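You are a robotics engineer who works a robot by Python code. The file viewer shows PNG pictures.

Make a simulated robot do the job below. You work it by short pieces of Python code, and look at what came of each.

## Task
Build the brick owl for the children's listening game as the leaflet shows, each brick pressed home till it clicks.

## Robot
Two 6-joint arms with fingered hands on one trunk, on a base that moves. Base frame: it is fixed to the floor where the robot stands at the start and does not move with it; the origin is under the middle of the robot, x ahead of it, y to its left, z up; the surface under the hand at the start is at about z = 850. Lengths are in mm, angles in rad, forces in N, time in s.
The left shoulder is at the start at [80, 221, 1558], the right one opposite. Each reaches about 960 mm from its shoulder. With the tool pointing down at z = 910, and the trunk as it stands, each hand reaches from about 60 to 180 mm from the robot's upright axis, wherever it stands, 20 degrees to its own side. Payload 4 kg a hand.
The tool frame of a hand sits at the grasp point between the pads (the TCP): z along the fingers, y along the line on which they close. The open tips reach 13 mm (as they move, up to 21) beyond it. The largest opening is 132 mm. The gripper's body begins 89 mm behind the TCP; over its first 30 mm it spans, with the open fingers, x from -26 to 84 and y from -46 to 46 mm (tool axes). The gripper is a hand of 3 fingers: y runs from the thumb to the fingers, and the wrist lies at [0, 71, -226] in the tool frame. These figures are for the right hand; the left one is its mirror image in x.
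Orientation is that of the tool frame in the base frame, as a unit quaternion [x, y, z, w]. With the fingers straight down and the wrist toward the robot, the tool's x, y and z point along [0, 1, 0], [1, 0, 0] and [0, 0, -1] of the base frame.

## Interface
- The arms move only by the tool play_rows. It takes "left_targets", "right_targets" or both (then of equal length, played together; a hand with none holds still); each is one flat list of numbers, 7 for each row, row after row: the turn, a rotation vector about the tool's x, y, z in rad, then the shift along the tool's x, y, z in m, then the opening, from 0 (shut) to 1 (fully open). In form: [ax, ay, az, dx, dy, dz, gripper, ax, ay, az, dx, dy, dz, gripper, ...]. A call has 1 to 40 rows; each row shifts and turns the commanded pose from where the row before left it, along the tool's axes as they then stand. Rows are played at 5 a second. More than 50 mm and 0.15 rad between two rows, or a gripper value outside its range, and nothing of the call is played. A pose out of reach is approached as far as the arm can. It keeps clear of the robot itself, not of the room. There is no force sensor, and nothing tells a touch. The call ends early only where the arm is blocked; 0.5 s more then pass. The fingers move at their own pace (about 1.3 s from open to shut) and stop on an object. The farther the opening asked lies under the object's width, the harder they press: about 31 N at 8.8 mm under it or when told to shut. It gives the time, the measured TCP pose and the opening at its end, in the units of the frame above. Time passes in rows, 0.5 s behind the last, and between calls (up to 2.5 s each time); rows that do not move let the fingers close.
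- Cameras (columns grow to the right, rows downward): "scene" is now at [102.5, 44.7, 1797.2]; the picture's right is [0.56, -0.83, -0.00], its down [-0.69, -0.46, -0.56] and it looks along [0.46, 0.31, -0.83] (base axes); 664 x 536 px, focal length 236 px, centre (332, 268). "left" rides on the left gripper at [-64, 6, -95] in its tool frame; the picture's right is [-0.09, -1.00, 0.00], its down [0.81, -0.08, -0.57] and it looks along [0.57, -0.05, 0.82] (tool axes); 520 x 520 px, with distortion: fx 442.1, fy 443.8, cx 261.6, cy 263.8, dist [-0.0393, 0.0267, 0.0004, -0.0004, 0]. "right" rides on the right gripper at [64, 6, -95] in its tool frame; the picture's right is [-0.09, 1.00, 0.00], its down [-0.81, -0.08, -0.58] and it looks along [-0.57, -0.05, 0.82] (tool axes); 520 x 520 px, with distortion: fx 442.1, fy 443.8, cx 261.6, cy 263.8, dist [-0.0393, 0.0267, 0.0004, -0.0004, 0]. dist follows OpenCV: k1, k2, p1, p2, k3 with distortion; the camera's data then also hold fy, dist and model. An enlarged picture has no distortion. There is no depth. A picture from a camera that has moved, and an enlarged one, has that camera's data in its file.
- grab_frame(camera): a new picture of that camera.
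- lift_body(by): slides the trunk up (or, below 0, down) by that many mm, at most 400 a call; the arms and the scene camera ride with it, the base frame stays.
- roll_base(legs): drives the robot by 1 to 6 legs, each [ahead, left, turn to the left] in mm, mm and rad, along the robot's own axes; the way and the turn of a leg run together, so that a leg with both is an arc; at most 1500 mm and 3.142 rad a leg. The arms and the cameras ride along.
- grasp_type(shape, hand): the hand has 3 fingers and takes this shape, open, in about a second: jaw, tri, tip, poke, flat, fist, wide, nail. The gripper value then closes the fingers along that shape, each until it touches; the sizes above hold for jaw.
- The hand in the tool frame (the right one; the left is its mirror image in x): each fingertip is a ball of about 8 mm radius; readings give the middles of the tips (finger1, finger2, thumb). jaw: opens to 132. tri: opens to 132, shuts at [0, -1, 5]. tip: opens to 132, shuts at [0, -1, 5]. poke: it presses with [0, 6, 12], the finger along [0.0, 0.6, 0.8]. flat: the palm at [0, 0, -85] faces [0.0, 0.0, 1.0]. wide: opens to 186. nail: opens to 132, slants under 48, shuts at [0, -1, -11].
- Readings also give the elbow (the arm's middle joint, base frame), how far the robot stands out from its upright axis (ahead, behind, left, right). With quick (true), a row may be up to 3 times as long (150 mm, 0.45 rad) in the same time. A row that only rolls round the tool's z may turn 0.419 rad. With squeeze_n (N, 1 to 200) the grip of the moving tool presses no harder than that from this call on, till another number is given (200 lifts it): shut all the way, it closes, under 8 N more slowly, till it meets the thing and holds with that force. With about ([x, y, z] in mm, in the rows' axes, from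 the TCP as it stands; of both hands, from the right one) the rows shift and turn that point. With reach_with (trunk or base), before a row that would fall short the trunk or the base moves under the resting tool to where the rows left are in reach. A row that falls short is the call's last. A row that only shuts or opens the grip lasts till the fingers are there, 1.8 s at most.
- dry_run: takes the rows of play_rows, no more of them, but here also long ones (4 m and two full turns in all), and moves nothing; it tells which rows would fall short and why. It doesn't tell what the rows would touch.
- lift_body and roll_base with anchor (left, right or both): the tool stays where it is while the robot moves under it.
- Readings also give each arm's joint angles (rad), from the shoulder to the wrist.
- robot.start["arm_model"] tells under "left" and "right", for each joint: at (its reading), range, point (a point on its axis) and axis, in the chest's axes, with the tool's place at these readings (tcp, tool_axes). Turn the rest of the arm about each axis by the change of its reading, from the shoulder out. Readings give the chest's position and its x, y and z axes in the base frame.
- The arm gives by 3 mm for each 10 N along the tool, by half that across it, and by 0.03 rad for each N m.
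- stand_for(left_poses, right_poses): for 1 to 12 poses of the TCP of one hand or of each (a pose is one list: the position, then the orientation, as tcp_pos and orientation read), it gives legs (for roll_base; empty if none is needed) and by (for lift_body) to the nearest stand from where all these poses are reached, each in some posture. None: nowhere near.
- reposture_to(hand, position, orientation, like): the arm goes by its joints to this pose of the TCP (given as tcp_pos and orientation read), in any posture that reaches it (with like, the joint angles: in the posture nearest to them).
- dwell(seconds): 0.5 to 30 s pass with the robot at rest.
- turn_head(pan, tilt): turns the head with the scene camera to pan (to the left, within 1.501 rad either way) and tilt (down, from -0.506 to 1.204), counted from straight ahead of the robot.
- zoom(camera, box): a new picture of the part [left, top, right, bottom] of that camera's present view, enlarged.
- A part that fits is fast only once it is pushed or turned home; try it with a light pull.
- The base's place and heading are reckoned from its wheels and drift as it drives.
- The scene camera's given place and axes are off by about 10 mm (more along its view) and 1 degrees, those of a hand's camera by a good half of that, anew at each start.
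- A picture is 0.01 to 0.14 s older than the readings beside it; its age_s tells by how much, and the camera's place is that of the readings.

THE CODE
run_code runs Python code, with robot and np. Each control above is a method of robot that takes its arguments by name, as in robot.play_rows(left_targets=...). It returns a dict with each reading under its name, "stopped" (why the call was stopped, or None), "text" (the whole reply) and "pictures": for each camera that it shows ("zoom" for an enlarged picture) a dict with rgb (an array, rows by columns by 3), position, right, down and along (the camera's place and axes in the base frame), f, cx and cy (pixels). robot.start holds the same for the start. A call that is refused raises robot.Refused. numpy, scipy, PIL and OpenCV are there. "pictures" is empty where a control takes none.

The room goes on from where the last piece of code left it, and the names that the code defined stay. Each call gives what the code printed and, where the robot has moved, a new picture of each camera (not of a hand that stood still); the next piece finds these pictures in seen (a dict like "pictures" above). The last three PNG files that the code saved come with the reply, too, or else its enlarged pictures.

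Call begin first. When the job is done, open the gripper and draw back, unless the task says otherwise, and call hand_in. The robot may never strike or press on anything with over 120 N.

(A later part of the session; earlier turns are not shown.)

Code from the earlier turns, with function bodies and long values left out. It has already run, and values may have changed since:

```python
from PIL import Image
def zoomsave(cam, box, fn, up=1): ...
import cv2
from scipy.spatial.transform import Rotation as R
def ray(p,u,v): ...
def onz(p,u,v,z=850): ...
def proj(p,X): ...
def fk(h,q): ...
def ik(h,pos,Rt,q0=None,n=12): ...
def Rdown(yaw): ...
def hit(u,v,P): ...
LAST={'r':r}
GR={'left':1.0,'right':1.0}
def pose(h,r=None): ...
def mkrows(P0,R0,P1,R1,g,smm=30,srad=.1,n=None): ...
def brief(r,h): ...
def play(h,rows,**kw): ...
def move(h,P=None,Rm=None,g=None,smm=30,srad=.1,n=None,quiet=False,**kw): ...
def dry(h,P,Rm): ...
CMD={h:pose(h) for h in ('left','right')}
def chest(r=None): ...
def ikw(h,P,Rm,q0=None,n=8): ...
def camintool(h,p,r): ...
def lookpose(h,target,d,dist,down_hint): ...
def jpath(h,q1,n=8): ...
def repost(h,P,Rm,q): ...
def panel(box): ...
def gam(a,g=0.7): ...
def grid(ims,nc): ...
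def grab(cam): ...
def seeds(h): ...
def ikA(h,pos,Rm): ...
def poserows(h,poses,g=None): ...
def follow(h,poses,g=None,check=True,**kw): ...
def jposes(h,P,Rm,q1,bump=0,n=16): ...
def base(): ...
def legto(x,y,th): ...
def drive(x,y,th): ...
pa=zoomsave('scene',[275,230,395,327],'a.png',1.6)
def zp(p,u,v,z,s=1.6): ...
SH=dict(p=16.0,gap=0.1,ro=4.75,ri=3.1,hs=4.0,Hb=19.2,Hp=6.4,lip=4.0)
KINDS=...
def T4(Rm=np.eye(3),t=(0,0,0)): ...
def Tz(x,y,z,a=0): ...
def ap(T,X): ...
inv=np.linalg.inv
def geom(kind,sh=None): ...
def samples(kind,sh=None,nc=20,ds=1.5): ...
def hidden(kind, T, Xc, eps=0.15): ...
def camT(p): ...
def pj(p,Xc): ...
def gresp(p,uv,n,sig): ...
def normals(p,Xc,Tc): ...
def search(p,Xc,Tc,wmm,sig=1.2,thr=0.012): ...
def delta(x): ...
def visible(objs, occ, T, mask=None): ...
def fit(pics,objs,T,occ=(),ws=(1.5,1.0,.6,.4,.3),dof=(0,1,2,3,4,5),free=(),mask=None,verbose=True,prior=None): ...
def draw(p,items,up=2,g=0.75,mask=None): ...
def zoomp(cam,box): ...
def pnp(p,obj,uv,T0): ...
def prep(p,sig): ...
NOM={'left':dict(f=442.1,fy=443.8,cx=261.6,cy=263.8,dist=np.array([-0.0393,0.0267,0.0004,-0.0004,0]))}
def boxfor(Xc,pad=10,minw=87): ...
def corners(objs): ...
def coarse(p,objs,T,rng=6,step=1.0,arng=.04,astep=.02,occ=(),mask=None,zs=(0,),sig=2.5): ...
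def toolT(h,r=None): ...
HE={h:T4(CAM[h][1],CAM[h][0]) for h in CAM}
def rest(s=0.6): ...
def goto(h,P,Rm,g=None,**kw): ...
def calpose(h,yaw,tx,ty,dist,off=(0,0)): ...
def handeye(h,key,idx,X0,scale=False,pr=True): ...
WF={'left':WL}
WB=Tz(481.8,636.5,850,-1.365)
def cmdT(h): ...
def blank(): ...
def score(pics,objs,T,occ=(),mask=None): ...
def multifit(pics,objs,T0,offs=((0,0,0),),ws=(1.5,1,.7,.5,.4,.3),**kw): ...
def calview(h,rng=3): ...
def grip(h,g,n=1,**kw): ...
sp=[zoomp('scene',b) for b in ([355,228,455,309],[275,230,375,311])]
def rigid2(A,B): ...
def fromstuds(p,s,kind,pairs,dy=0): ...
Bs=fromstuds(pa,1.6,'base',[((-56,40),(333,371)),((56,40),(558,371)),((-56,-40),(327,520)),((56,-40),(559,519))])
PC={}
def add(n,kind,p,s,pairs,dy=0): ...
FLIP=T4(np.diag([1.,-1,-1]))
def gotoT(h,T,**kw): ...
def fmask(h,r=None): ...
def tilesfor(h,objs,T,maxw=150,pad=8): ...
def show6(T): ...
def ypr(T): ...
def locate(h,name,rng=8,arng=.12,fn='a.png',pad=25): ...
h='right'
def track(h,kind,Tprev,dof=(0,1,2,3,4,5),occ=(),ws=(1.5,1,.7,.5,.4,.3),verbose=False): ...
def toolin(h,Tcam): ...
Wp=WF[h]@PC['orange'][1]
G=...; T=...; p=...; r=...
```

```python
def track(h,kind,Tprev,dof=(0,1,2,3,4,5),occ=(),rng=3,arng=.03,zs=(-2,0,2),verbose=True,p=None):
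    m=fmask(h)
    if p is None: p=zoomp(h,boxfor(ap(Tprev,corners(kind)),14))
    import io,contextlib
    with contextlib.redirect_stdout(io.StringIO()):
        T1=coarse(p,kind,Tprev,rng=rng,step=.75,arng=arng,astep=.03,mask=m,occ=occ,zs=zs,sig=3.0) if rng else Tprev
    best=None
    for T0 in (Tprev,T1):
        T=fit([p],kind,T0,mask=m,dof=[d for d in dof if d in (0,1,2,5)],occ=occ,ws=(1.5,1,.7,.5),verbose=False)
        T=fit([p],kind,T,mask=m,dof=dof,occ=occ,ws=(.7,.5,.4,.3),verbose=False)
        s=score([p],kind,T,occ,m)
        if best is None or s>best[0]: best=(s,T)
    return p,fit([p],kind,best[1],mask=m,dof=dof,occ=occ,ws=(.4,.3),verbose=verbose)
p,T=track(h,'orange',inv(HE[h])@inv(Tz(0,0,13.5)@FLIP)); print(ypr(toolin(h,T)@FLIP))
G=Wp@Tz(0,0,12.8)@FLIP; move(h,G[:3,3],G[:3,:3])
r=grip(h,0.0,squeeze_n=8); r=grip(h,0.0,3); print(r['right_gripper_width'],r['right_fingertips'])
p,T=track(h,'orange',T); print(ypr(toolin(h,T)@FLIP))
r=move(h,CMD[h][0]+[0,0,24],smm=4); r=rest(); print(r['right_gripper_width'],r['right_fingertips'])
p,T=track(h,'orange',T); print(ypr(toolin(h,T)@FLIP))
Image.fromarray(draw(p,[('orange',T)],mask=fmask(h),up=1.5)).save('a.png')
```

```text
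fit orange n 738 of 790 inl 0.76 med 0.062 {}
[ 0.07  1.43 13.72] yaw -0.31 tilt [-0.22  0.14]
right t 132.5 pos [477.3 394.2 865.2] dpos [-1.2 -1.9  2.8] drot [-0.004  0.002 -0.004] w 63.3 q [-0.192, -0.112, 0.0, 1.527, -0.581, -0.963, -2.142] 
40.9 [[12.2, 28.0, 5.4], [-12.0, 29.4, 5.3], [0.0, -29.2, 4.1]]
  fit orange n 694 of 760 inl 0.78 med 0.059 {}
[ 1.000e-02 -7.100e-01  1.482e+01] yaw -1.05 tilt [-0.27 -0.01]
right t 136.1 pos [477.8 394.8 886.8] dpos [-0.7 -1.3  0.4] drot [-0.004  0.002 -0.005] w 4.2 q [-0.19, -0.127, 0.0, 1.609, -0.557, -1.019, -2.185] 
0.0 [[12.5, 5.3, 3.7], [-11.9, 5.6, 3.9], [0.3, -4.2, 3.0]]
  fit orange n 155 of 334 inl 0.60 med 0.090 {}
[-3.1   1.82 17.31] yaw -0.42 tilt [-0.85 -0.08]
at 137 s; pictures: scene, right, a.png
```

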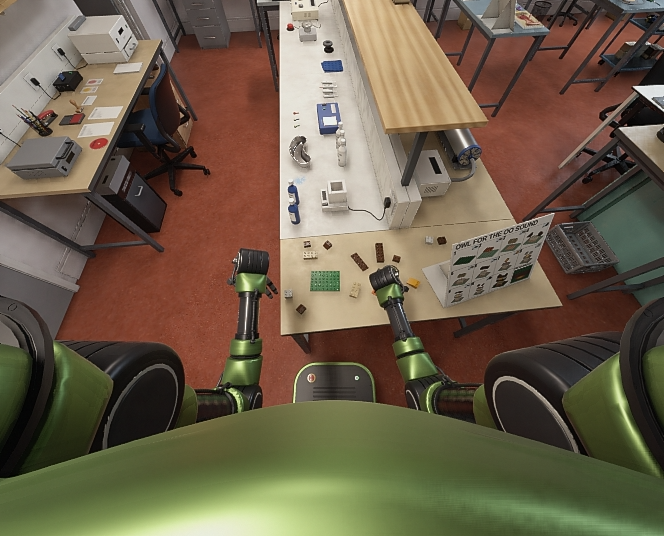

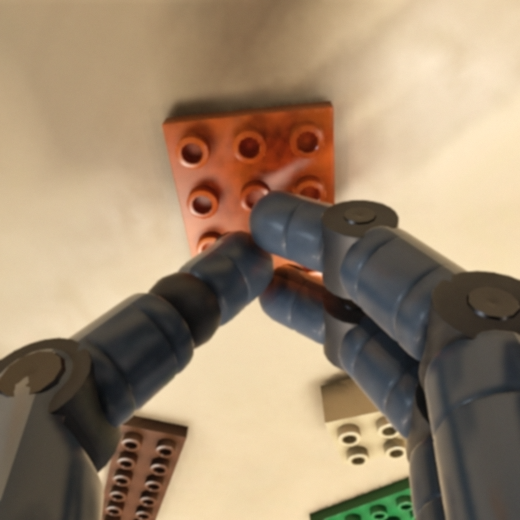

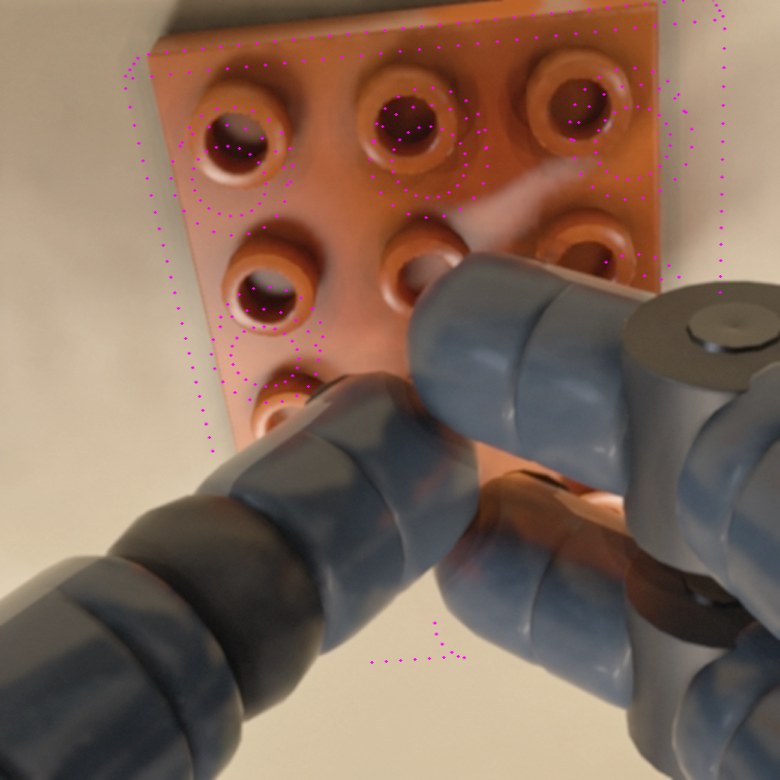

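```python
goto('right',CMD['right'][0]+[0,0,60],CMD['right'][1],g=0.0)
gotoT('right',WF['right']@Tz(90,0,130)@FLIP,g=0.38,squeeze_n=200)
def lookW(h,target,az,el,dist,roll=0):
    # target in owl frame; camera looks toward azimuth az (deg, owl frame), el deg downward
    a,e=np.radians(az),np.radians(el); d=np.array([np.cos(a)*np.cos(e),np.sin(a)*np.cos(e),-np.sin(e)])
    dn=np.array([0,0,1.]); dn-=d*(dn@d); dn/=np.linalg.norm(dn)
    dn=R.from_rotvec(d*np.radians(roll)).apply(dn)
    C=T4(np.stack([np.cross(dn,d),dn,d],1),np.array(target,float)-dist*d)
    return WF[h]@C@inv(HE[h])
def sols(h,T):
    c,A=chest(); return [(q.round(2).tolist(),round(float(m),2)) for q,m in ikA(h,A.T@(T[:3,3]-c),A.T@T[:3,:3])]
for roll in (0,45,90,135,180,-45,-90):
    T=lookW('left',[90,0,125],0,5,230,roll); Tl=inv(WB)@T
    print(roll,Tl[:3,3].round(),Tl[:3,2].round(2),'wrist',ap(Tl,np.array([0,71,-226.])).round(),sols('left',T))
```

```text
right t 137.7 pos [475.8 394.3 948.8] dpos [-2.7 -1.8  2.4] drot [-0.004  0.002 -0.005] w 0.0 q [-0.19, -0.148, 0.0, 1.806, -0.511, -1.171, -2.286] 
right t 139.3 pos [499.8 548.5 982.1] dpos [-1.2 -0.7  3. ] drot [ 0.003  0.002 -0.003] w 50.0 q [-0.433, 0.051, 0.0, 1.695, -0.312, -1.117, -2.648] 
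0 [-20.   4. 137.] [ 0.77 -0.   -0.64] wrist [-197.  -67.  277.] [([0.03, -0.02, 0.0, 1.54, 1.0, -0.88, 2.94], 0.06)]
45 [-20.   2. 138.] [ 0.78  0.41 -0.48] wrist [-204. -137.  193.] [([0.07, -0.14, 0.0, 1.41, 1.98, -0.91, 1.56], 0.88)]
90 [-20.  -1. 138.] [ 0.81  0.58 -0.07] wrist [-214. -126.   85.] [([0.09, 0.11, 0.0, 0.74, 2.28, -1.71, 0.6], 0.3)]
135 [-20.  -3. 136.] [0.85 0.41 0.33] wrist [-220.  -42.   15.] []
180 [-20.  -3. 134.] [0.86 0.01 0.5 ] wrist [-219.   67.   26.] []
-45 [-20.   4. 134.] [ 0.78 -0.41 -0.47] wrist [-197.   42.  287.] [([0.02, 0.29, 0.0, 1.18, 0.67, -1.33, -2.68], 0.32)]
-90 [-20.   2. 132.] [ 0.82 -0.57 -0.07] wrist [-203.  126.  218.] []
at 139 s; pictures: scene, right
```

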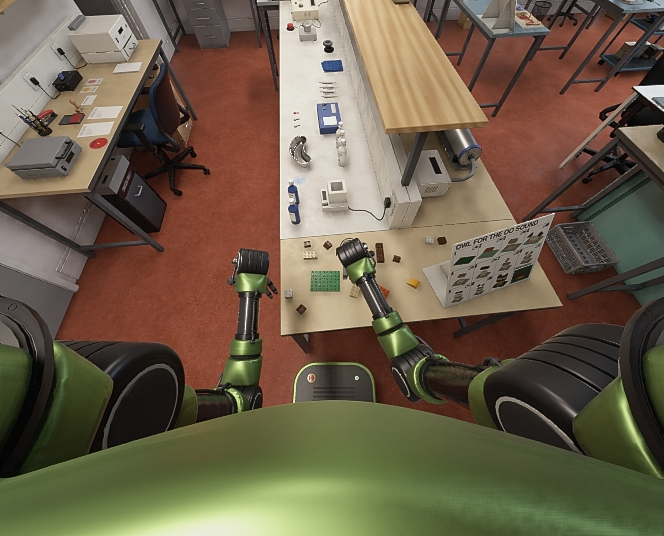

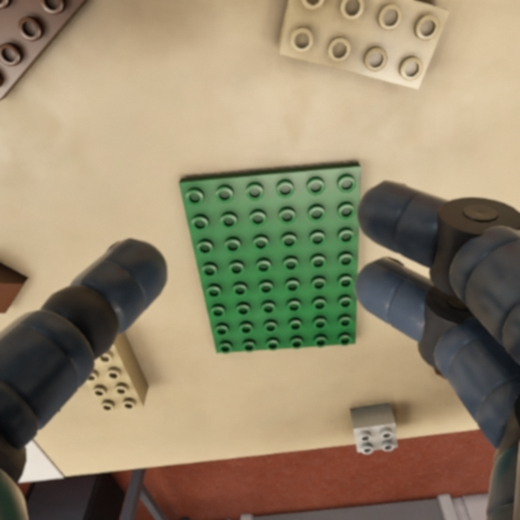

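```python
T=lookW('left',[90,0,125],0,5,240,-45)
follow('left',jposes('left',T[:3,3],T[:3,:3],np.array(sols('left',T)[0][0]),bump=20,n=14),g=1.0)
def sidepic(target,size=110,cam='left',upright=True,W=None):
    Tc=cmdT(cam)@HE[cam]; X=ap(inv(Tc)@WF[cam],np.array([target],float))
    w=size*442/X[0,2]; p=zoomp(cam,boxfor(X,w/2,minw=20))
    up=(inv(Tc)@WF[cam])[:3,2]; u0=pj(p,X)[0]; u1=pj(p,X+up)[0]; ang=np.degrees(np.arctan2(u1[0]-u0[0],-(u1[1]-u0[1])))
    im=cv2.warpAffine(gam(p['rgb'],.7),cv2.getRotationMatrix2D((260,260),ang,1),(520,520),flags=cv2.INTER_CUBIC) if upright else gam(p['rgb'],.7)
    return p,im
ims=[]
r=rest(); print(r['right_gripper_width'],r['right_fingertips']); ims.append(sidepic([90,0,135],120)[1])
r=robot.grasp_type(shape='nail',hand='right'); LAST['r']=r
for g in (0.44,0.40,0.365):
    r=grip('right',g); r=rest(); print(g,r['right_gripper_width'],r['right_fingertips']); ims.append(sidepic([90,0,135],120)[1])
Image.fromarray(grid(ims,2)).save('a.png')
```

```text
left t 142.7 pos [479.9 665.  985.1] dpos [ 0.5 -1.6  0. ] drot [ 0.004 -0.003 -0.001] w 130.5 q [0.045, 0.274, 0.0, 1.208, 0.67, -1.347, -2.693] 
50.0 [[12.8, 32.7, 4.9], [-12.8, 33.2, 4.9], [0.4, -33.7, 4.3]]
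0.44 57.7 [[12.3, 36.7, -4.2], [-12.0, 37.3, -4.3], [-0.5, -37.8, -5.2]]
0.4 52.8 [[12.4, 34.0, -7.0], [-12.4, 33.8, -8.1], [0.1, -36.5, -9.4]]
0.365 48.0 [[12.2, 32.2, -10.8], [-11.6, 31.7, -11.1], [0.1, -33.1, -11.5]]
at 151 s; pictures: scene, left, a.png
```

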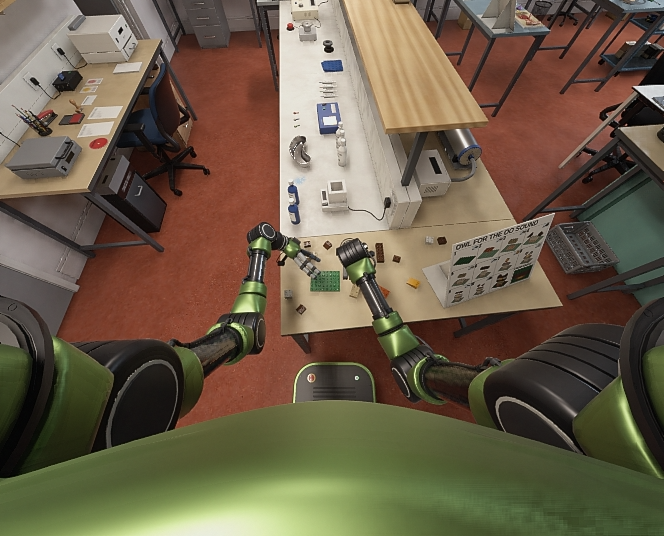

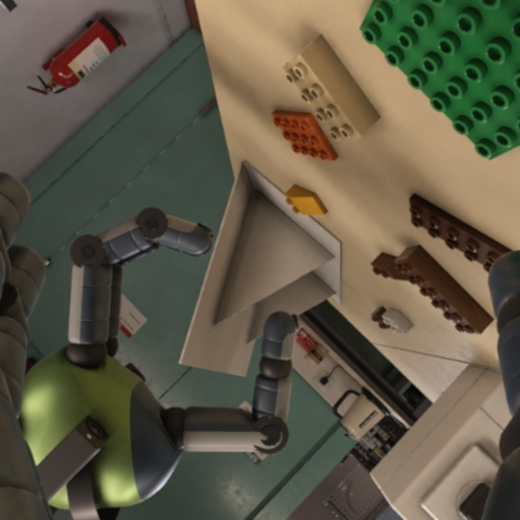

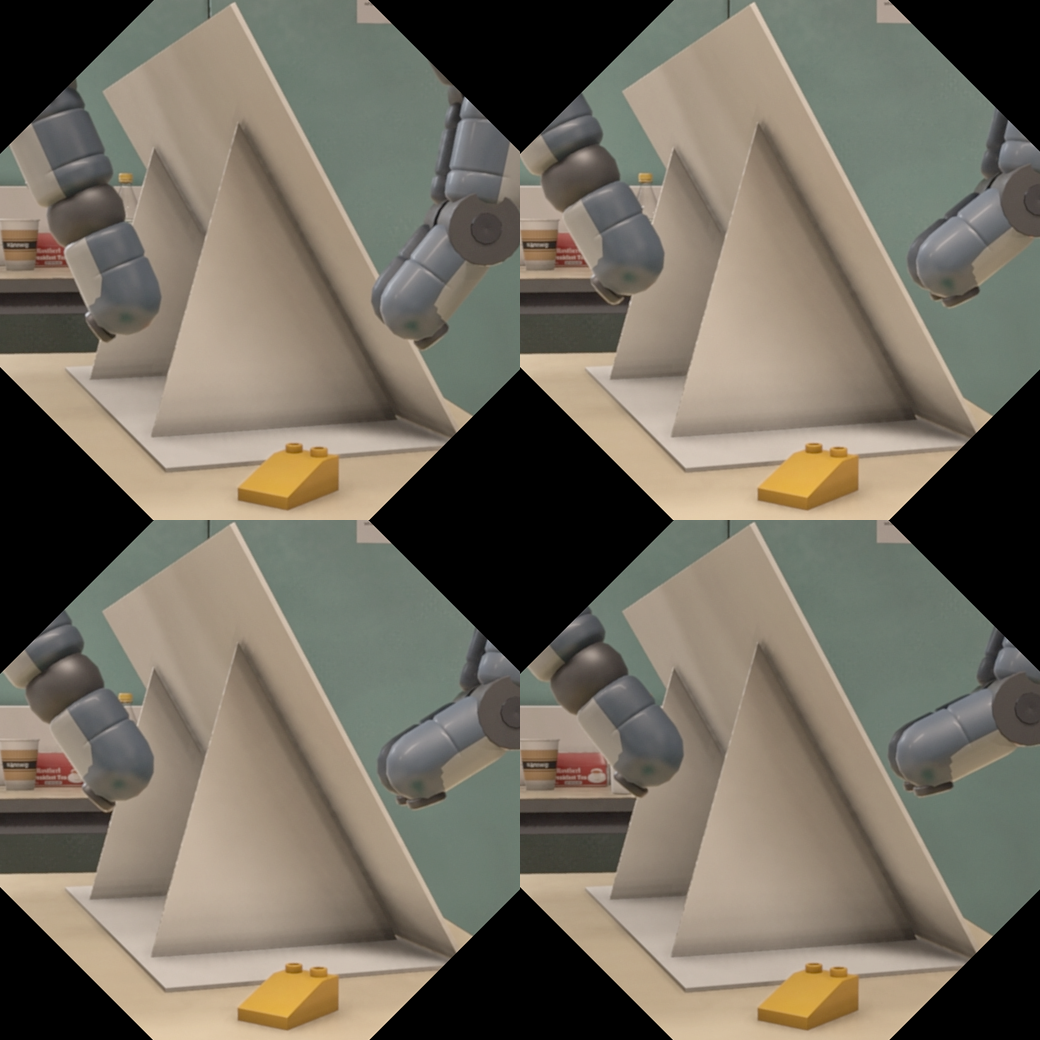

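```python
def servo_to_piece(h,name,Trel,it=2,tol=.25):
    # bring the tool to Trel (pose in the piece's frame), measured by the hand camera
    kind,Tp=PC[name]
    for i in range(it+1):
        G=WF[h]@PC[name][1]@Trel; move(h,G[:3,3],G[:3,:3],quiet=True,smm=15); rest(.5)
        p,T=track(h,kind,inv(cmdT(h)@HE[h])@WF[h]@PC[name][1],dof=(0,1,2,5),verbose=False)
        PC[name]=(kind,inv(WF[h])@cmdT(h)@HE[h]@T); e=toolin(h,T)[:3,3]-Trel[:3,3]
        print('  servo',e.round(2))
        if np.abs(e).max()<tol: break
    return p,T
h='right'
gotoT(h,WF[h]@PC['orange'][1]@Tz(0,0,80)@FLIP,g=0.385)
gotoT(h,WF[h]@PC['orange'][1]@Tz(0,0,35)@FLIP); rest()
p,T=locate(h,'orange',rng=6,arng=.06,fn=None)
p,T=servo_to_piece(h,'orange',Tz(0,0,16)@FLIP,it=1)
print(LAST['r']['right_gripper_width'],LAST['r']['right_fingertips'])
Image.fromarray(draw(p,[('orange',T)],mask=fmask(h),up=1.5)).save('a.png')
```

```text
right t 152.3 pos [478.1 394.2 932.7] dpos [-0.5 -1.9  3.1] drot [0.003 0.003 0.001] w 51.1 q [-0.187, -0.145, 0.0, 1.758, -0.513, -1.127, -2.267] 
right t 153.2 pos [477.9 395.4 886.8] dpos [-0.6 -0.7  2.2] drot [0.    0.003 0.001] w 51.1 q [-0.19, -0.127, 0.0, 1.609, -0.553, -1.018, -2.19] 
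  coarse [1. 1. 0.] 0.0 score 0.241
  fit orange n 717 of 797 inl 0.76 med 0.064 {}
  orange [236.4  -51.18  -0.55] yaw -32.47 tilt [-0.  0.]
  servo [ 0.3  -0.63 -0.33]
  servo [-0.25  0.22  0.02]
51.1 [[11.8, 33.2, -9.5], [-11.5, 33.3, -9.3], [-0.1, -33.6, -9.8]]
at 156 s; pictures: scene, right, a.png
```

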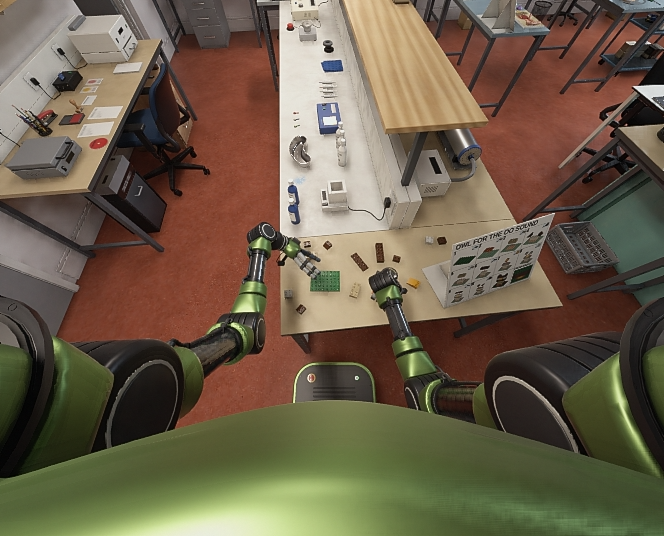

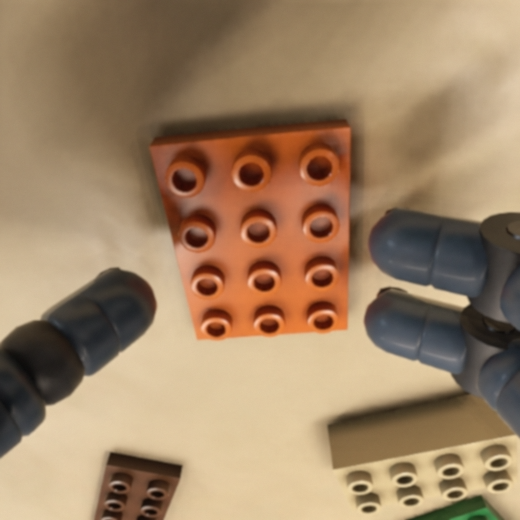

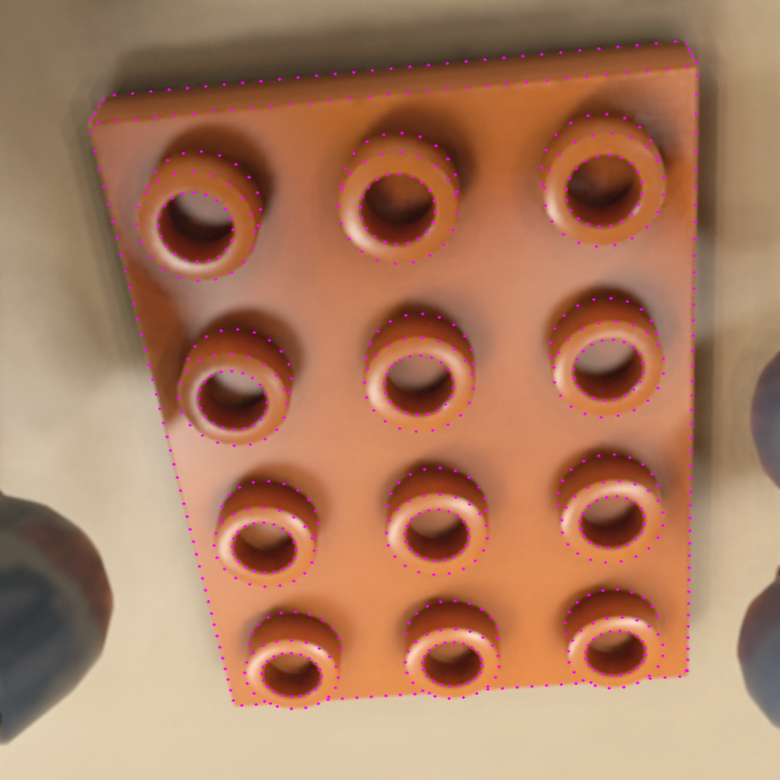

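```python
Wp=WF[h]@PC['orange'][1]
def rep(h,kind,T,lab='',**kw):
    r=LAST['r']; p,T=track(h,kind,T,verbose=False,**kw)
    print(lab,'t',r['time_s'],ypr(toolin(h,T)@FLIP),'w',r[h+'_gripper_width'],r[h+'_fingertips'],r[h+'_tcp_pos']); return p,T
def mv(h,G,**kw): return move(h,G[:3,3],G[:3,:3],quiet=True,**kw)
mv(h,Wp@Tz(0,0,3)@FLIP,smm=5); rest(.5); p,T=rep(h,'orange',inv(cmdT(h)@HE[h])@Wp,'z3')
mv(h,Wp@Tz(0,0,-3)@FLIP,smm=2); rest(.5); p,T=rep(h,'orange',T,'z-3',zs=(0,1.5,3,4.5))
r=grip(h,0.0,squeeze_n=4); p,T=rep(h,'orange',T,'shut'); im1=draw(p,[('orange',T)],mask=fmask(h),up=1)
mv(h,Wp@Tz(0,0,4)@FLIP,smm=3.5); p,T=rep(h,'orange',T,'lift',zs=(-4,-2,0,2))
rest(2); p,T=rep(h,'orange',T,'wait')
Image.fromarray(np.hstack([im1,draw(p,[('orange',T)],mask=fmask(h),up=1)])).save('a.png')
```

```text
z3 t 157.8 [0.52 0.5  3.23] yaw 0.20 tilt [-0.09 -0.1 ] w 51.1 [[11.8, 33.2, -9.5], [-11.5, 33.3, -9.3], [-0.1, -33.6, -9.8]] [479.4, 392.7, 853.9]
z-3 t 159.3 [ 0.59  0.8  -0.26] yaw 0.19 tilt [-0.06 -0.28] w 50.7 [[11.8, 33.2, -9.5], [-11.5, 33.3, -9.3], [-0.1, -33.6, -9.8]] [479.6, 393.5, 851.2]
shut t 160.2 [ 0.48 -1.25 -1.14] yaw -0.14 tilt [-0.1  -0.27] w 42.1 [[12.1, 28.7, -11.4], [-13.2, 29.1, -11.3], [-0.6, -29.9, -12.0]] [480.2, 392.6, 848.1]
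lift t 161.4 [ 0.79 -1.16  4.31] yaw 0.02 tilt [-0.17 -0.04] w 30.5 [[11.6, 23.5, -10.2], [-12.8, 24.5, -10.0], [0.4, -23.4, -12.1]] [479.3, 393.0, 854.9]
wait t 163.4 [ 0.47 -2.65  4.86] yaw 0.48 tilt [-0.16 -0.08] w 29.9 [[12.2, 23.3, -11.8], [-12.2, 22.6, -11.0], [0.4, -23.4, -12.1]] [479.1, 393.1, 854.8]
at 163 s; pictures: scene, right, a.png
```

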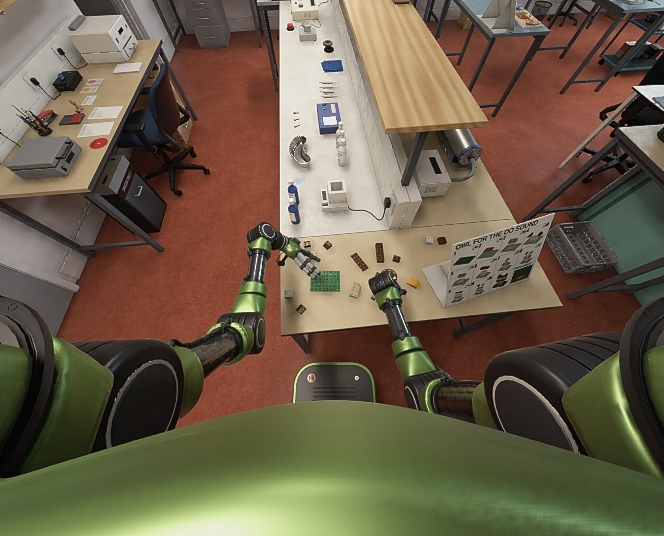

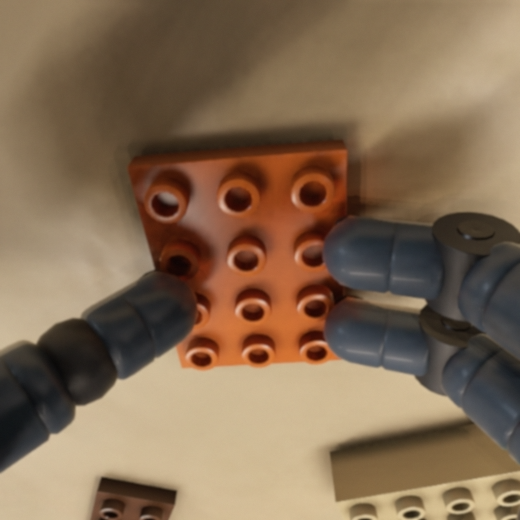

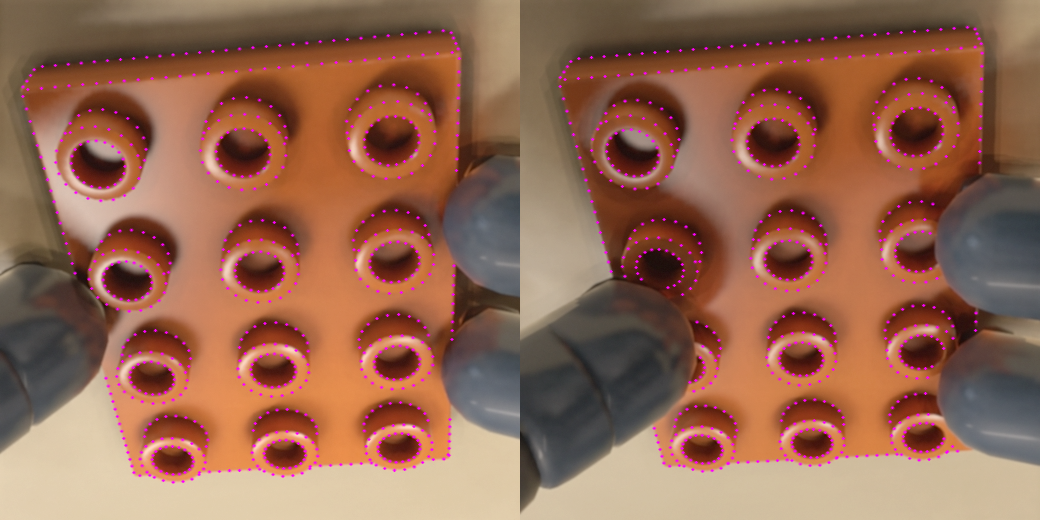

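```python
mv(h,Wp@Tz(0,0,8)@FLIP,smm=2); p,T=rep(h,'orange',T,'lift',zs=(-4,-2,0,2))
im1=draw(p,[('orange',T)],mask=fmask(h),up=1)
rest(1); p,T=rep(h,'orange',T,'wait')
Image.fromarray(np.hstack([im1,draw(p,[('orange',T)],mask=fmask(h),up=1)])).save('a.png')
```

```text
lift t 164.5 [ 0.47 -2.65  4.9 ] yaw 0.48 tilt [-0.  -0.2] w 29.9 [[12.2, 23.3, -11.8], [-12.2, 22.6, -11.0], [0.4, -23.4, -12.1]] [479.5, 394.9, 858.7]
wait t 165.5 [ 0.45 -2.65  4.89] yaw 0.48 tilt [ 0.03 -0.22] w 29.9 [[12.2, 23.3, -11.8], [-12.2, 22.6, -11.0], [0.4, -23.4, -12.1]] [479.3, 394.9, 858.9]
at 165 s; pictures: scene, right, a.png
```

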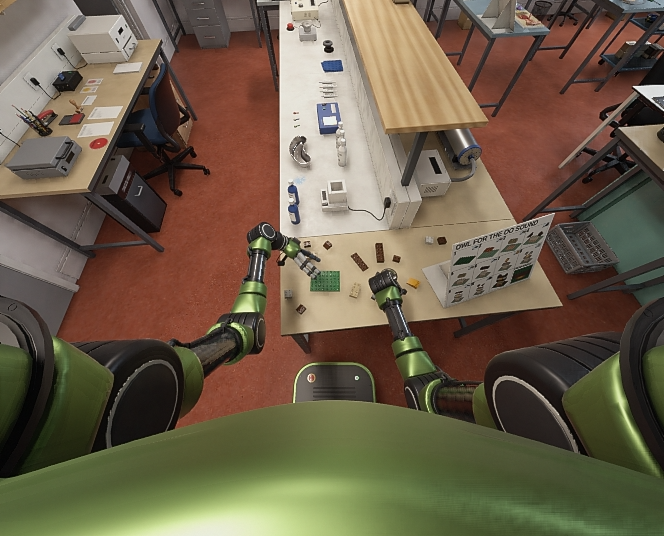

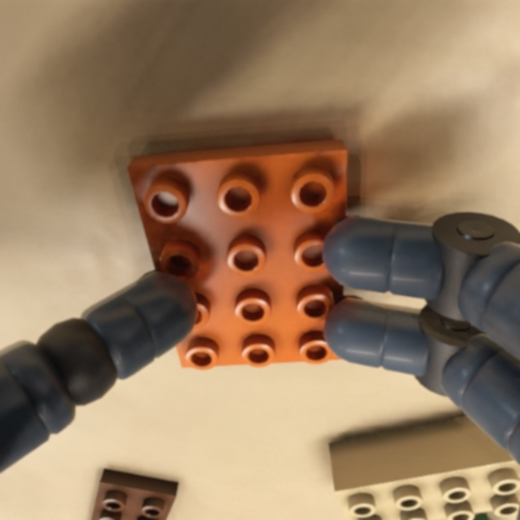

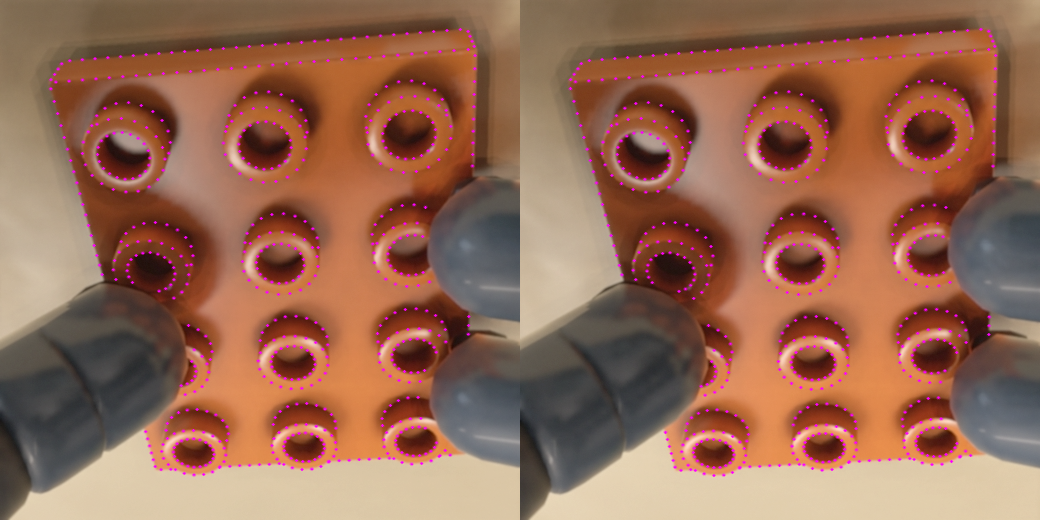

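```python
HELD={}
HELD[h]=('orange',HE[h]@T)     # piece in the tool frame
BUILT=[('base',np.eye(4))]
SPOT={'orange':Tz(0,-8,6.4)}
def handpts(h,T,g=1.0):
    s=1 if h=='right' else -1; w=8+66*g
    pts=[(12,w,5,9),(-12,w,5,9),(0,-w,4,9),(12,w/2+37,-45,13),(-12,w/2+37,-45,13),(0,-w/2-38,-45,13),(0,0,-110,48),(s*66,7,-100,24),(0,35,-170,45),(0,71,-226,60)]
    a=np.array(pts,float); return ap(T,a[:,:3]),a[:,3]
def lowest(h,T,g=1.0):
    X,rr=handpts(h,inv(WF[h])@T,g); return (X[:,2]-rr).round(),X[:3].round()
Tl=lookW('left',[0,-8,12],0,30,300,-45); print(lowest('left',Tl),sols('left',Tl))
gotoT('left',Tl)
mv(h,Wp@Tz(0,0,60)@FLIP,smm=8)
def toolfor(h,Tspot): return WF[h]@Tspot@inv(HELD[h][1])
gotoT(h,toolfor(h,Tz(0,0,50)@SPOT['orange']))
mv(h,toolfor(h,Tz(0,0,12)@SPOT['orange']),smm=10); rest()
def measure(h,spot,fn='a.png',rng=3,hdof=(0,1,2,3,4,5),hrng=1.5,hzs=(0,),upd=True):
    kind,Th=HELD[h]; m=fmask(h); Ci=inv(cmdT(h)@HE[h])
    p1,Tc=track(h,kind,inv(HE[h])@Th,rng=hrng,arng=0,zs=hzs,dof=hdof)
    T0=Ci@WF[h]; occ=[(kind,Tc)]
    pics=tilesfor(h,BUILT,T0,maxw=190)
    big=zoomp(h,boxfor(np.vstack([ap(T0,corners(BUILT)),ap(Tc,corners(kind))]),10))
    import io,contextlib
    with contextlib.redirect_stdout(io.StringIO()):
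        T1=coarse(big,BUILT,T0,rng=rng,step=.75,arng=.0,astep=.02,occ=occ,mask=m,zs=(-2,0,2),sig=2.0)
    T1=fit([big],BUILT,T1,occ=occ,mask=m,ws=(1.2,.8,.6),verbose=False)
    Tb=fit(pics,BUILT,T1,occ=occ,mask=m,ws=(.6,.4,.3,.3))
    if upd:
        HELD[h]=(kind,HE[h]@Tc); WF[h]=cmdT(h)@HE[h]@Tb
    E=inv(spot)@inv(Tb)@Tc
    print(' piece vs spot:',ypr(E),'| in hand',ypr(toolin(h,Tc)@FLIP),'w',LAST['r'][h+'_gripper_width'])
    if fn: Image.fromarray(draw(big,[(BUILT,Tb),(kind,Tc)],mask=m,up=2)).save(fn)
    return E
E=measure(h,SPOT['orange'])
```

```text
(array([134., 127.,  44., 168., 161.,  77., 136., 138., 205., 254.]), array([[-121.,  -57.,  143.],
       [-141.,  -69.,  136.],
       [-172.,   50.,   53.]])) [([0.14, 0.27, 0.0, 1.29, 0.24, -1.42, -2.74], 0.26)]
left t 167.3 pos [446.9 788.7 949.3] dpos [ 1.9 -0.4 -1.1] drot [ 0.002 -0.004 -0.001] w 130.5 q [0.143, 0.255, 0.0, 1.307, 0.239, -1.417, -2.744] 
right t 171.1 pos [471.7 635.2 912.2] dpos [-1.   0.3  1.8] drot [-0.003  0.002 -0.003] w 29.6 q [-0.637, 0.161, 0.0, 1.358, -0.485, -0.984, -2.342] 
  fit orange n 626 of 665 inl 0.84 med 0.051 {}
  fit base n 1213 of 1462 inl 0.78 med 0.052 {}
 piece vs spot: [-0.08 -0.28 11.89] yaw -0.23 tilt [0.04 0.08] | in hand [ 0.33 -2.68  4.89] yaw 0.55 tilt [ 0.04 -0.09] w 29.6
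at 173 s; pictures: scene, right, left, a.png
```

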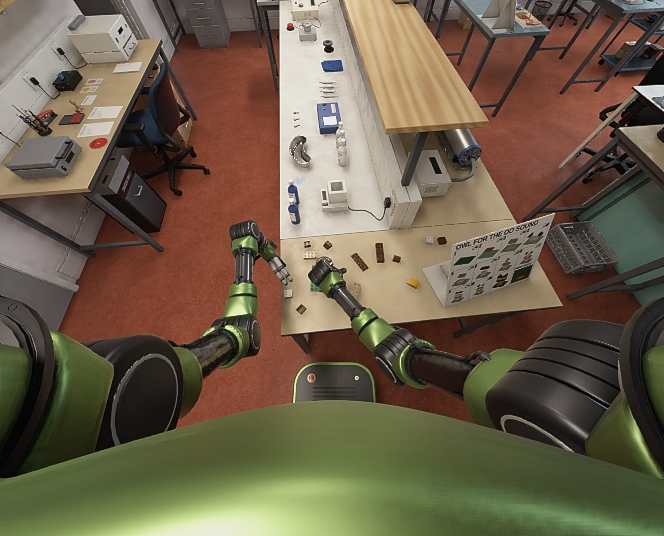

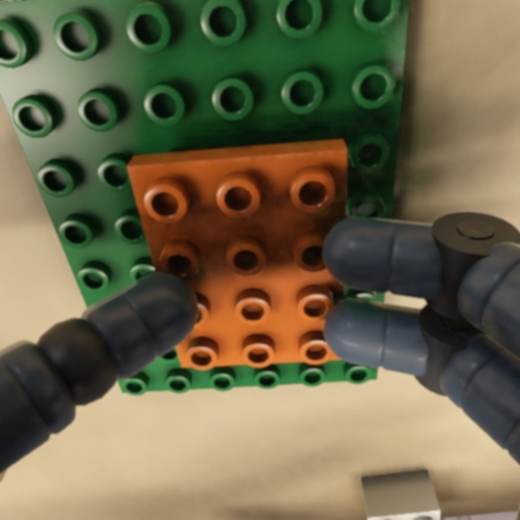

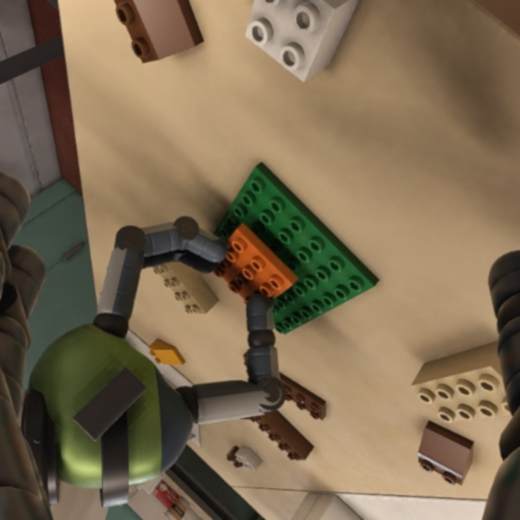

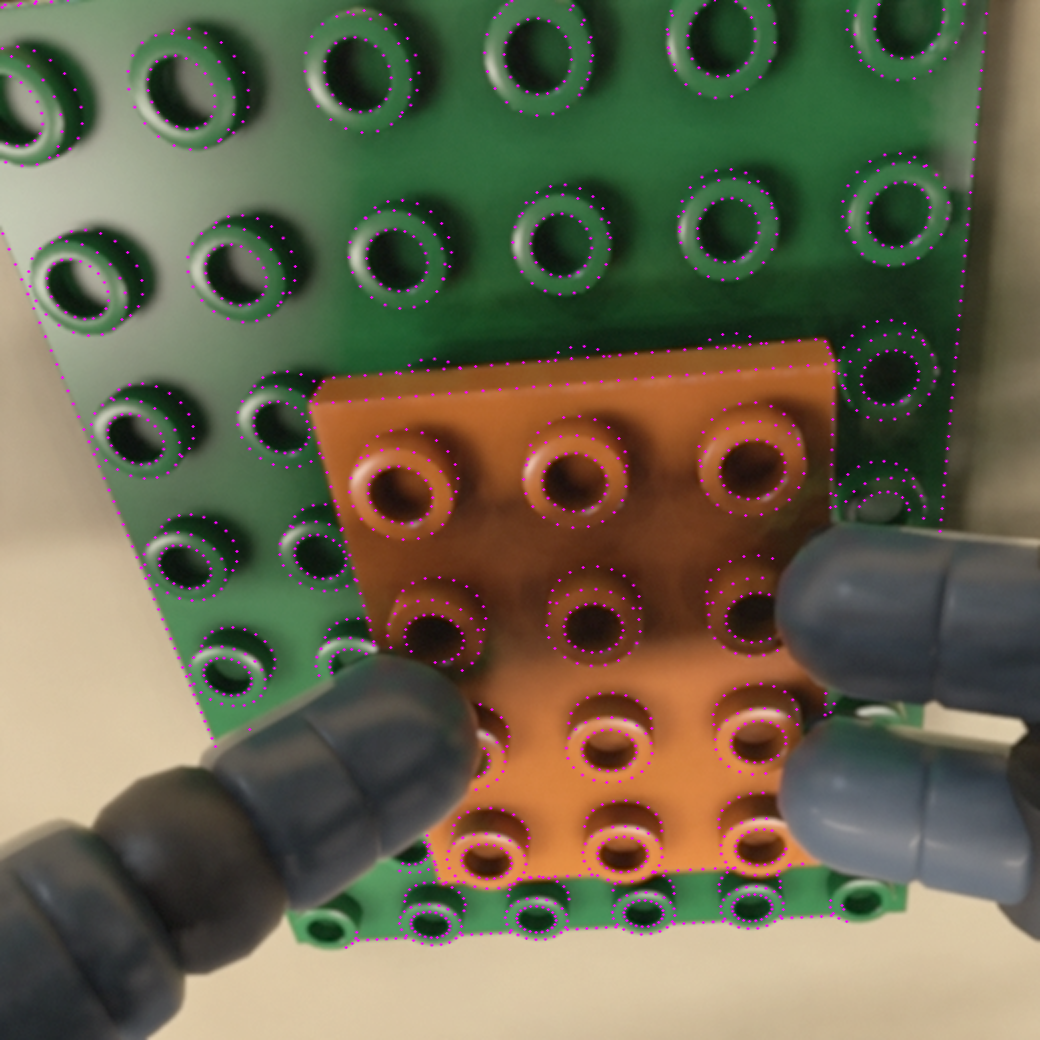

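```python
def observe(cam,kind,Tp,fn=None,rng=3,extra=()):
    # second camera: pose of a piece relative to the built model; Tp is the guess in the owl frame
    import io,contextlib
    T0=inv(cmdT(cam)@HE[cam])@WF[cam]; m=fmask(cam)
    big=zoomp(cam,boxfor(ap(T0,corners(BUILT+[(kind,Tp)])),10))
    occ=[(kind,T0@Tp)]
    with contextlib.redirect_stdout(io.StringIO()):
        T1=coarse(big,BUILT,T0,rng=rng,step=.75,arng=.0,astep=.02,occ=occ,mask=m,zs=(-2,0,2),sig=2.0)
    Tb=fit([big],BUILT,T1,occ=[(kind,T1@Tp)],mask=m,ws=(1.2,.8,.6,.4,.3))
    WF[cam]=cmdT(cam)@HE[cam]@Tb
    p=zoomp(cam,boxfor(ap(Tb@Tp,corners(kind)),8,minw=60))
    Tc=fit([p],kind,Tb@Tp,occ=[(k,Tb@t) for k,t in BUILT],mask=m,ws=(1,.8,.6,.4,.3))
    if fn: Image.fromarray(draw(big,[(BUILT,Tb),(kind,Tc)],mask=m,up=2)).save(fn)
    return inv(Tb)@Tc
sp_=SPOT['orange']
mv(h,toolfor(h,Tz(0,0,6)@sp_),smm=4); rest(.5)
E=measure(h,sp_,fn=None)
print('left cam:',ypr(inv(sp_)@observe('left','orange',sp_@E,fn='b.png')))
```

```text
fit orange n 628 of 665 inl 0.82 med 0.047 {}
  fit base n 1247 of 1510 inl 0.78 med 0.052 {}
 piece vs spot: [-0.12  0.78  6.05] yaw 0.10 tilt [-0.17 -0.16] | in hand [ 0.29 -2.68  4.85] yaw 0.57 tilt [ 0.1  -0.09] w 29.6
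  fit base n 1742 of 1975 inl 0.48 med 0.125 {}
  fit orange n 647 of 775 inl 0.73 med 0.062 {}
left cam: [-2.03  0.79  6.93] yaw 0.25 tilt [-0.09 -0.17]
at 174 s; pictures: scene, right, b.png
```

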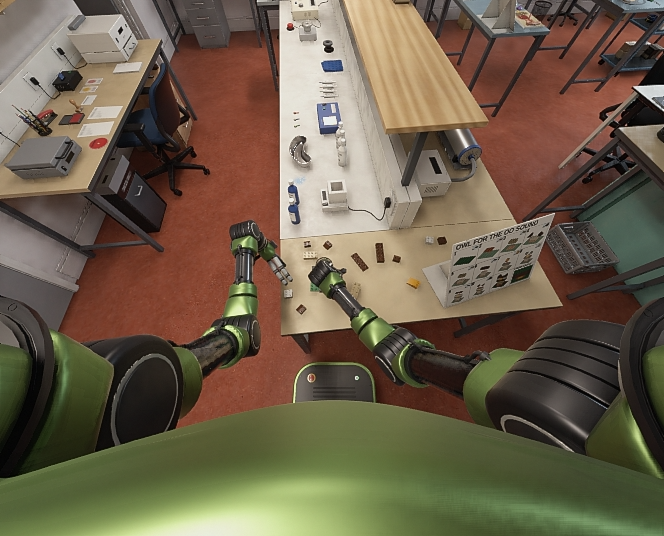

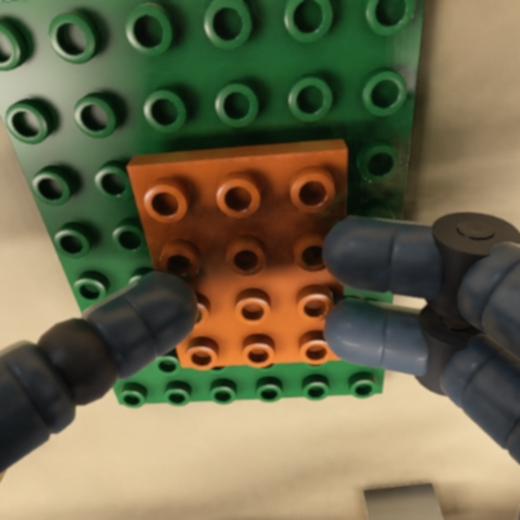

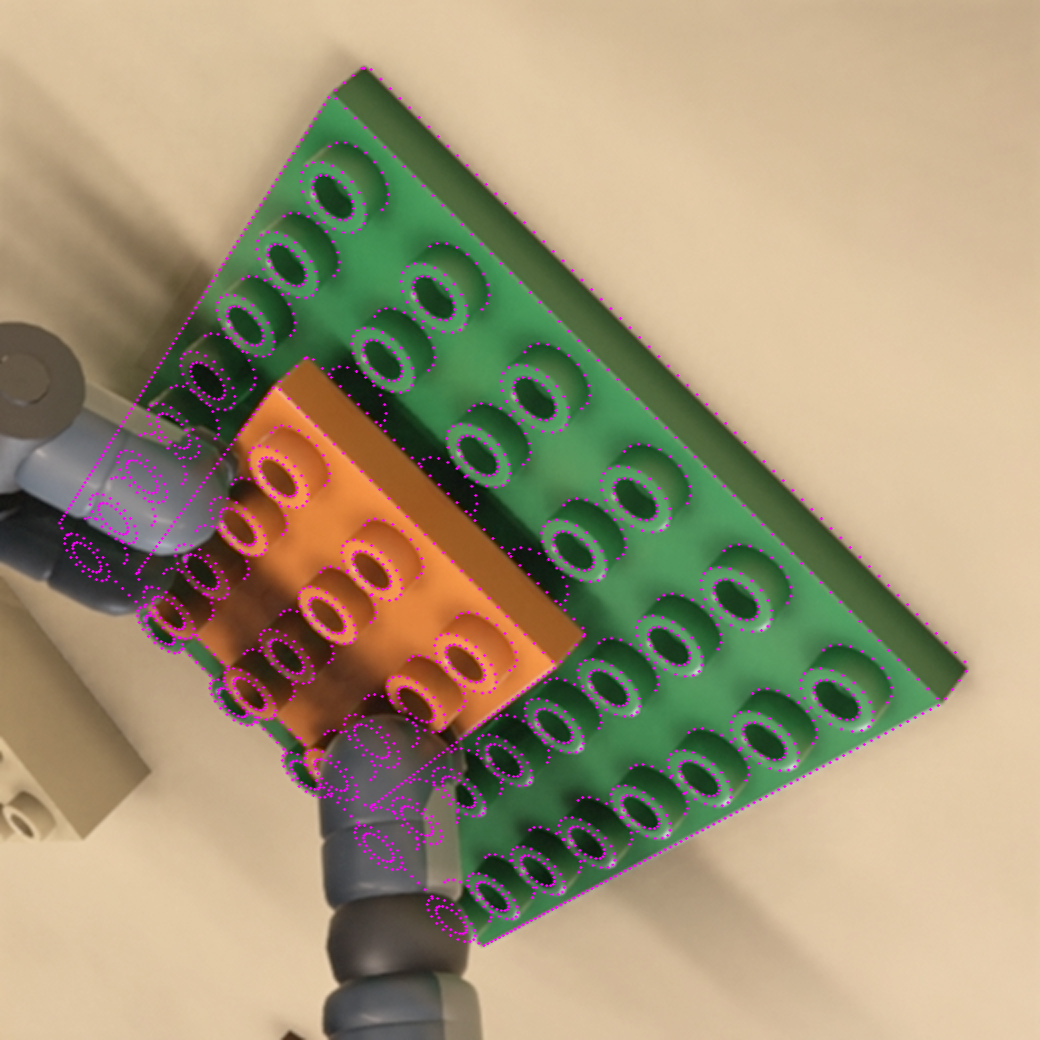

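```python
def align(h,sp,z,tol=.3,it=4,**kw):
    for i in range(it):
        mv(h,toolfor(h,Tz(0,0,z)@sp),smm=5); rest(.5)
        E=measure(h,sp,fn=None,**kw)
        if np.abs(E[:2,3]).max()<tol and abs(np.arctan2(E[1,0],E[0,0]))<.006: break
    return E
E=align(h,sp_,5.5)
def down(h,dz,n=None):
    P=CMD[h][0]-WF[h][:3,2]*dz; move(h,P,quiet=True,smm=1.5,n=n); return rest(.5)
for i in range(3):
    down(h,1.5); E=measure(h,sp_,fn='a.png',upd=False,hzs=(-1,0,1))
```

```text
fit orange n 632 of 665 inl 0.83 med 0.049 {}
  fit base n 1243 of 1518 inl 0.80 med 0.052 {}
 piece vs spot: [-0.61 -0.27  5.63] yaw 0.12 tilt [-0.14 -0.16] | in hand [ 0.3  -2.68  4.86] yaw 0.57 tilt [ 0.07 -0.09] w 29.6
  fit orange n 629 of 665 inl 0.84 med 0.049 {}
  fit base n 1252 of 1524 inl 0.80 med 0.050 {}
 piece vs spot: [-0.29 -0.58  5.68] yaw 0.13 tilt [0.18 0.31] | in hand [ 0.3  -2.67  4.86] yaw 0.57 tilt [ 0.09 -0.11] w 29.6
  fit orange n 629 of 666 inl 0.83 med 0.051 {}
  fit base n 1303 of 1532 inl 0.79 med 0.050 {}
 piece vs spot: [0.36 0.7  5.19] yaw -0.37 tilt [-0.26  0.03] | in hand [ 0.3  -2.67  4.87] yaw 0.55 tilt [ 0.11 -0.15] w 29.6
  fit orange n 632 of 665 inl 0.81 med 0.050 {}
  fit base n 1288 of 1533 inl 0.80 med 0.051 {}
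 piece vs spot: [ 0.57 -0.38  5.39] yaw 0.13 tilt [0.2  0.07] | in hand [ 0.28 -2.67  4.85] yaw 0.56 tilt [ 0.13 -0.13] w 29.6
  fit orange n 632 of 666 inl 0.83 med 0.051 {}
  fit base n 1304 of 1545 inl 0.82 med 0.048 {}
 piece vs spot: [ 0.9  -0.43  4.45] yaw 0.13 tilt [0.23 0.16] | in hand [ 0.31 -2.66  4.89] yaw 0.53 tilt [ 0.08 -0.23] w 29.6
  fit orange n 629 of 664 inl 0.84 med 0.051 {}
  fit base n 1286 of 1554 inl 0.81 med 0.049 {}
 piece vs spot: [ 0.07 -0.01  3.73] yaw 0.02 tilt [0.04 0.11] | in hand [ 0.32 -2.63  4.84] yaw 0.55 tilt [ 0.26 -0.2 ] w 30.0
  fit orange n 628 of 662 inl 0.82 med 0.052 {}
  fit base n 1276 of 1553 inl 0.81 med 0.049 {}
 piece vs spot: [ 0.05 -0.01  3.6 ] yaw 0.02 tilt [0.05 0.03] | in hand [ 0.33 -2.51  4.65] yaw 0.55 tilt [ 0.27 -0.2 ] w 29.9
at 182 s; pictures: scene, a.png
```

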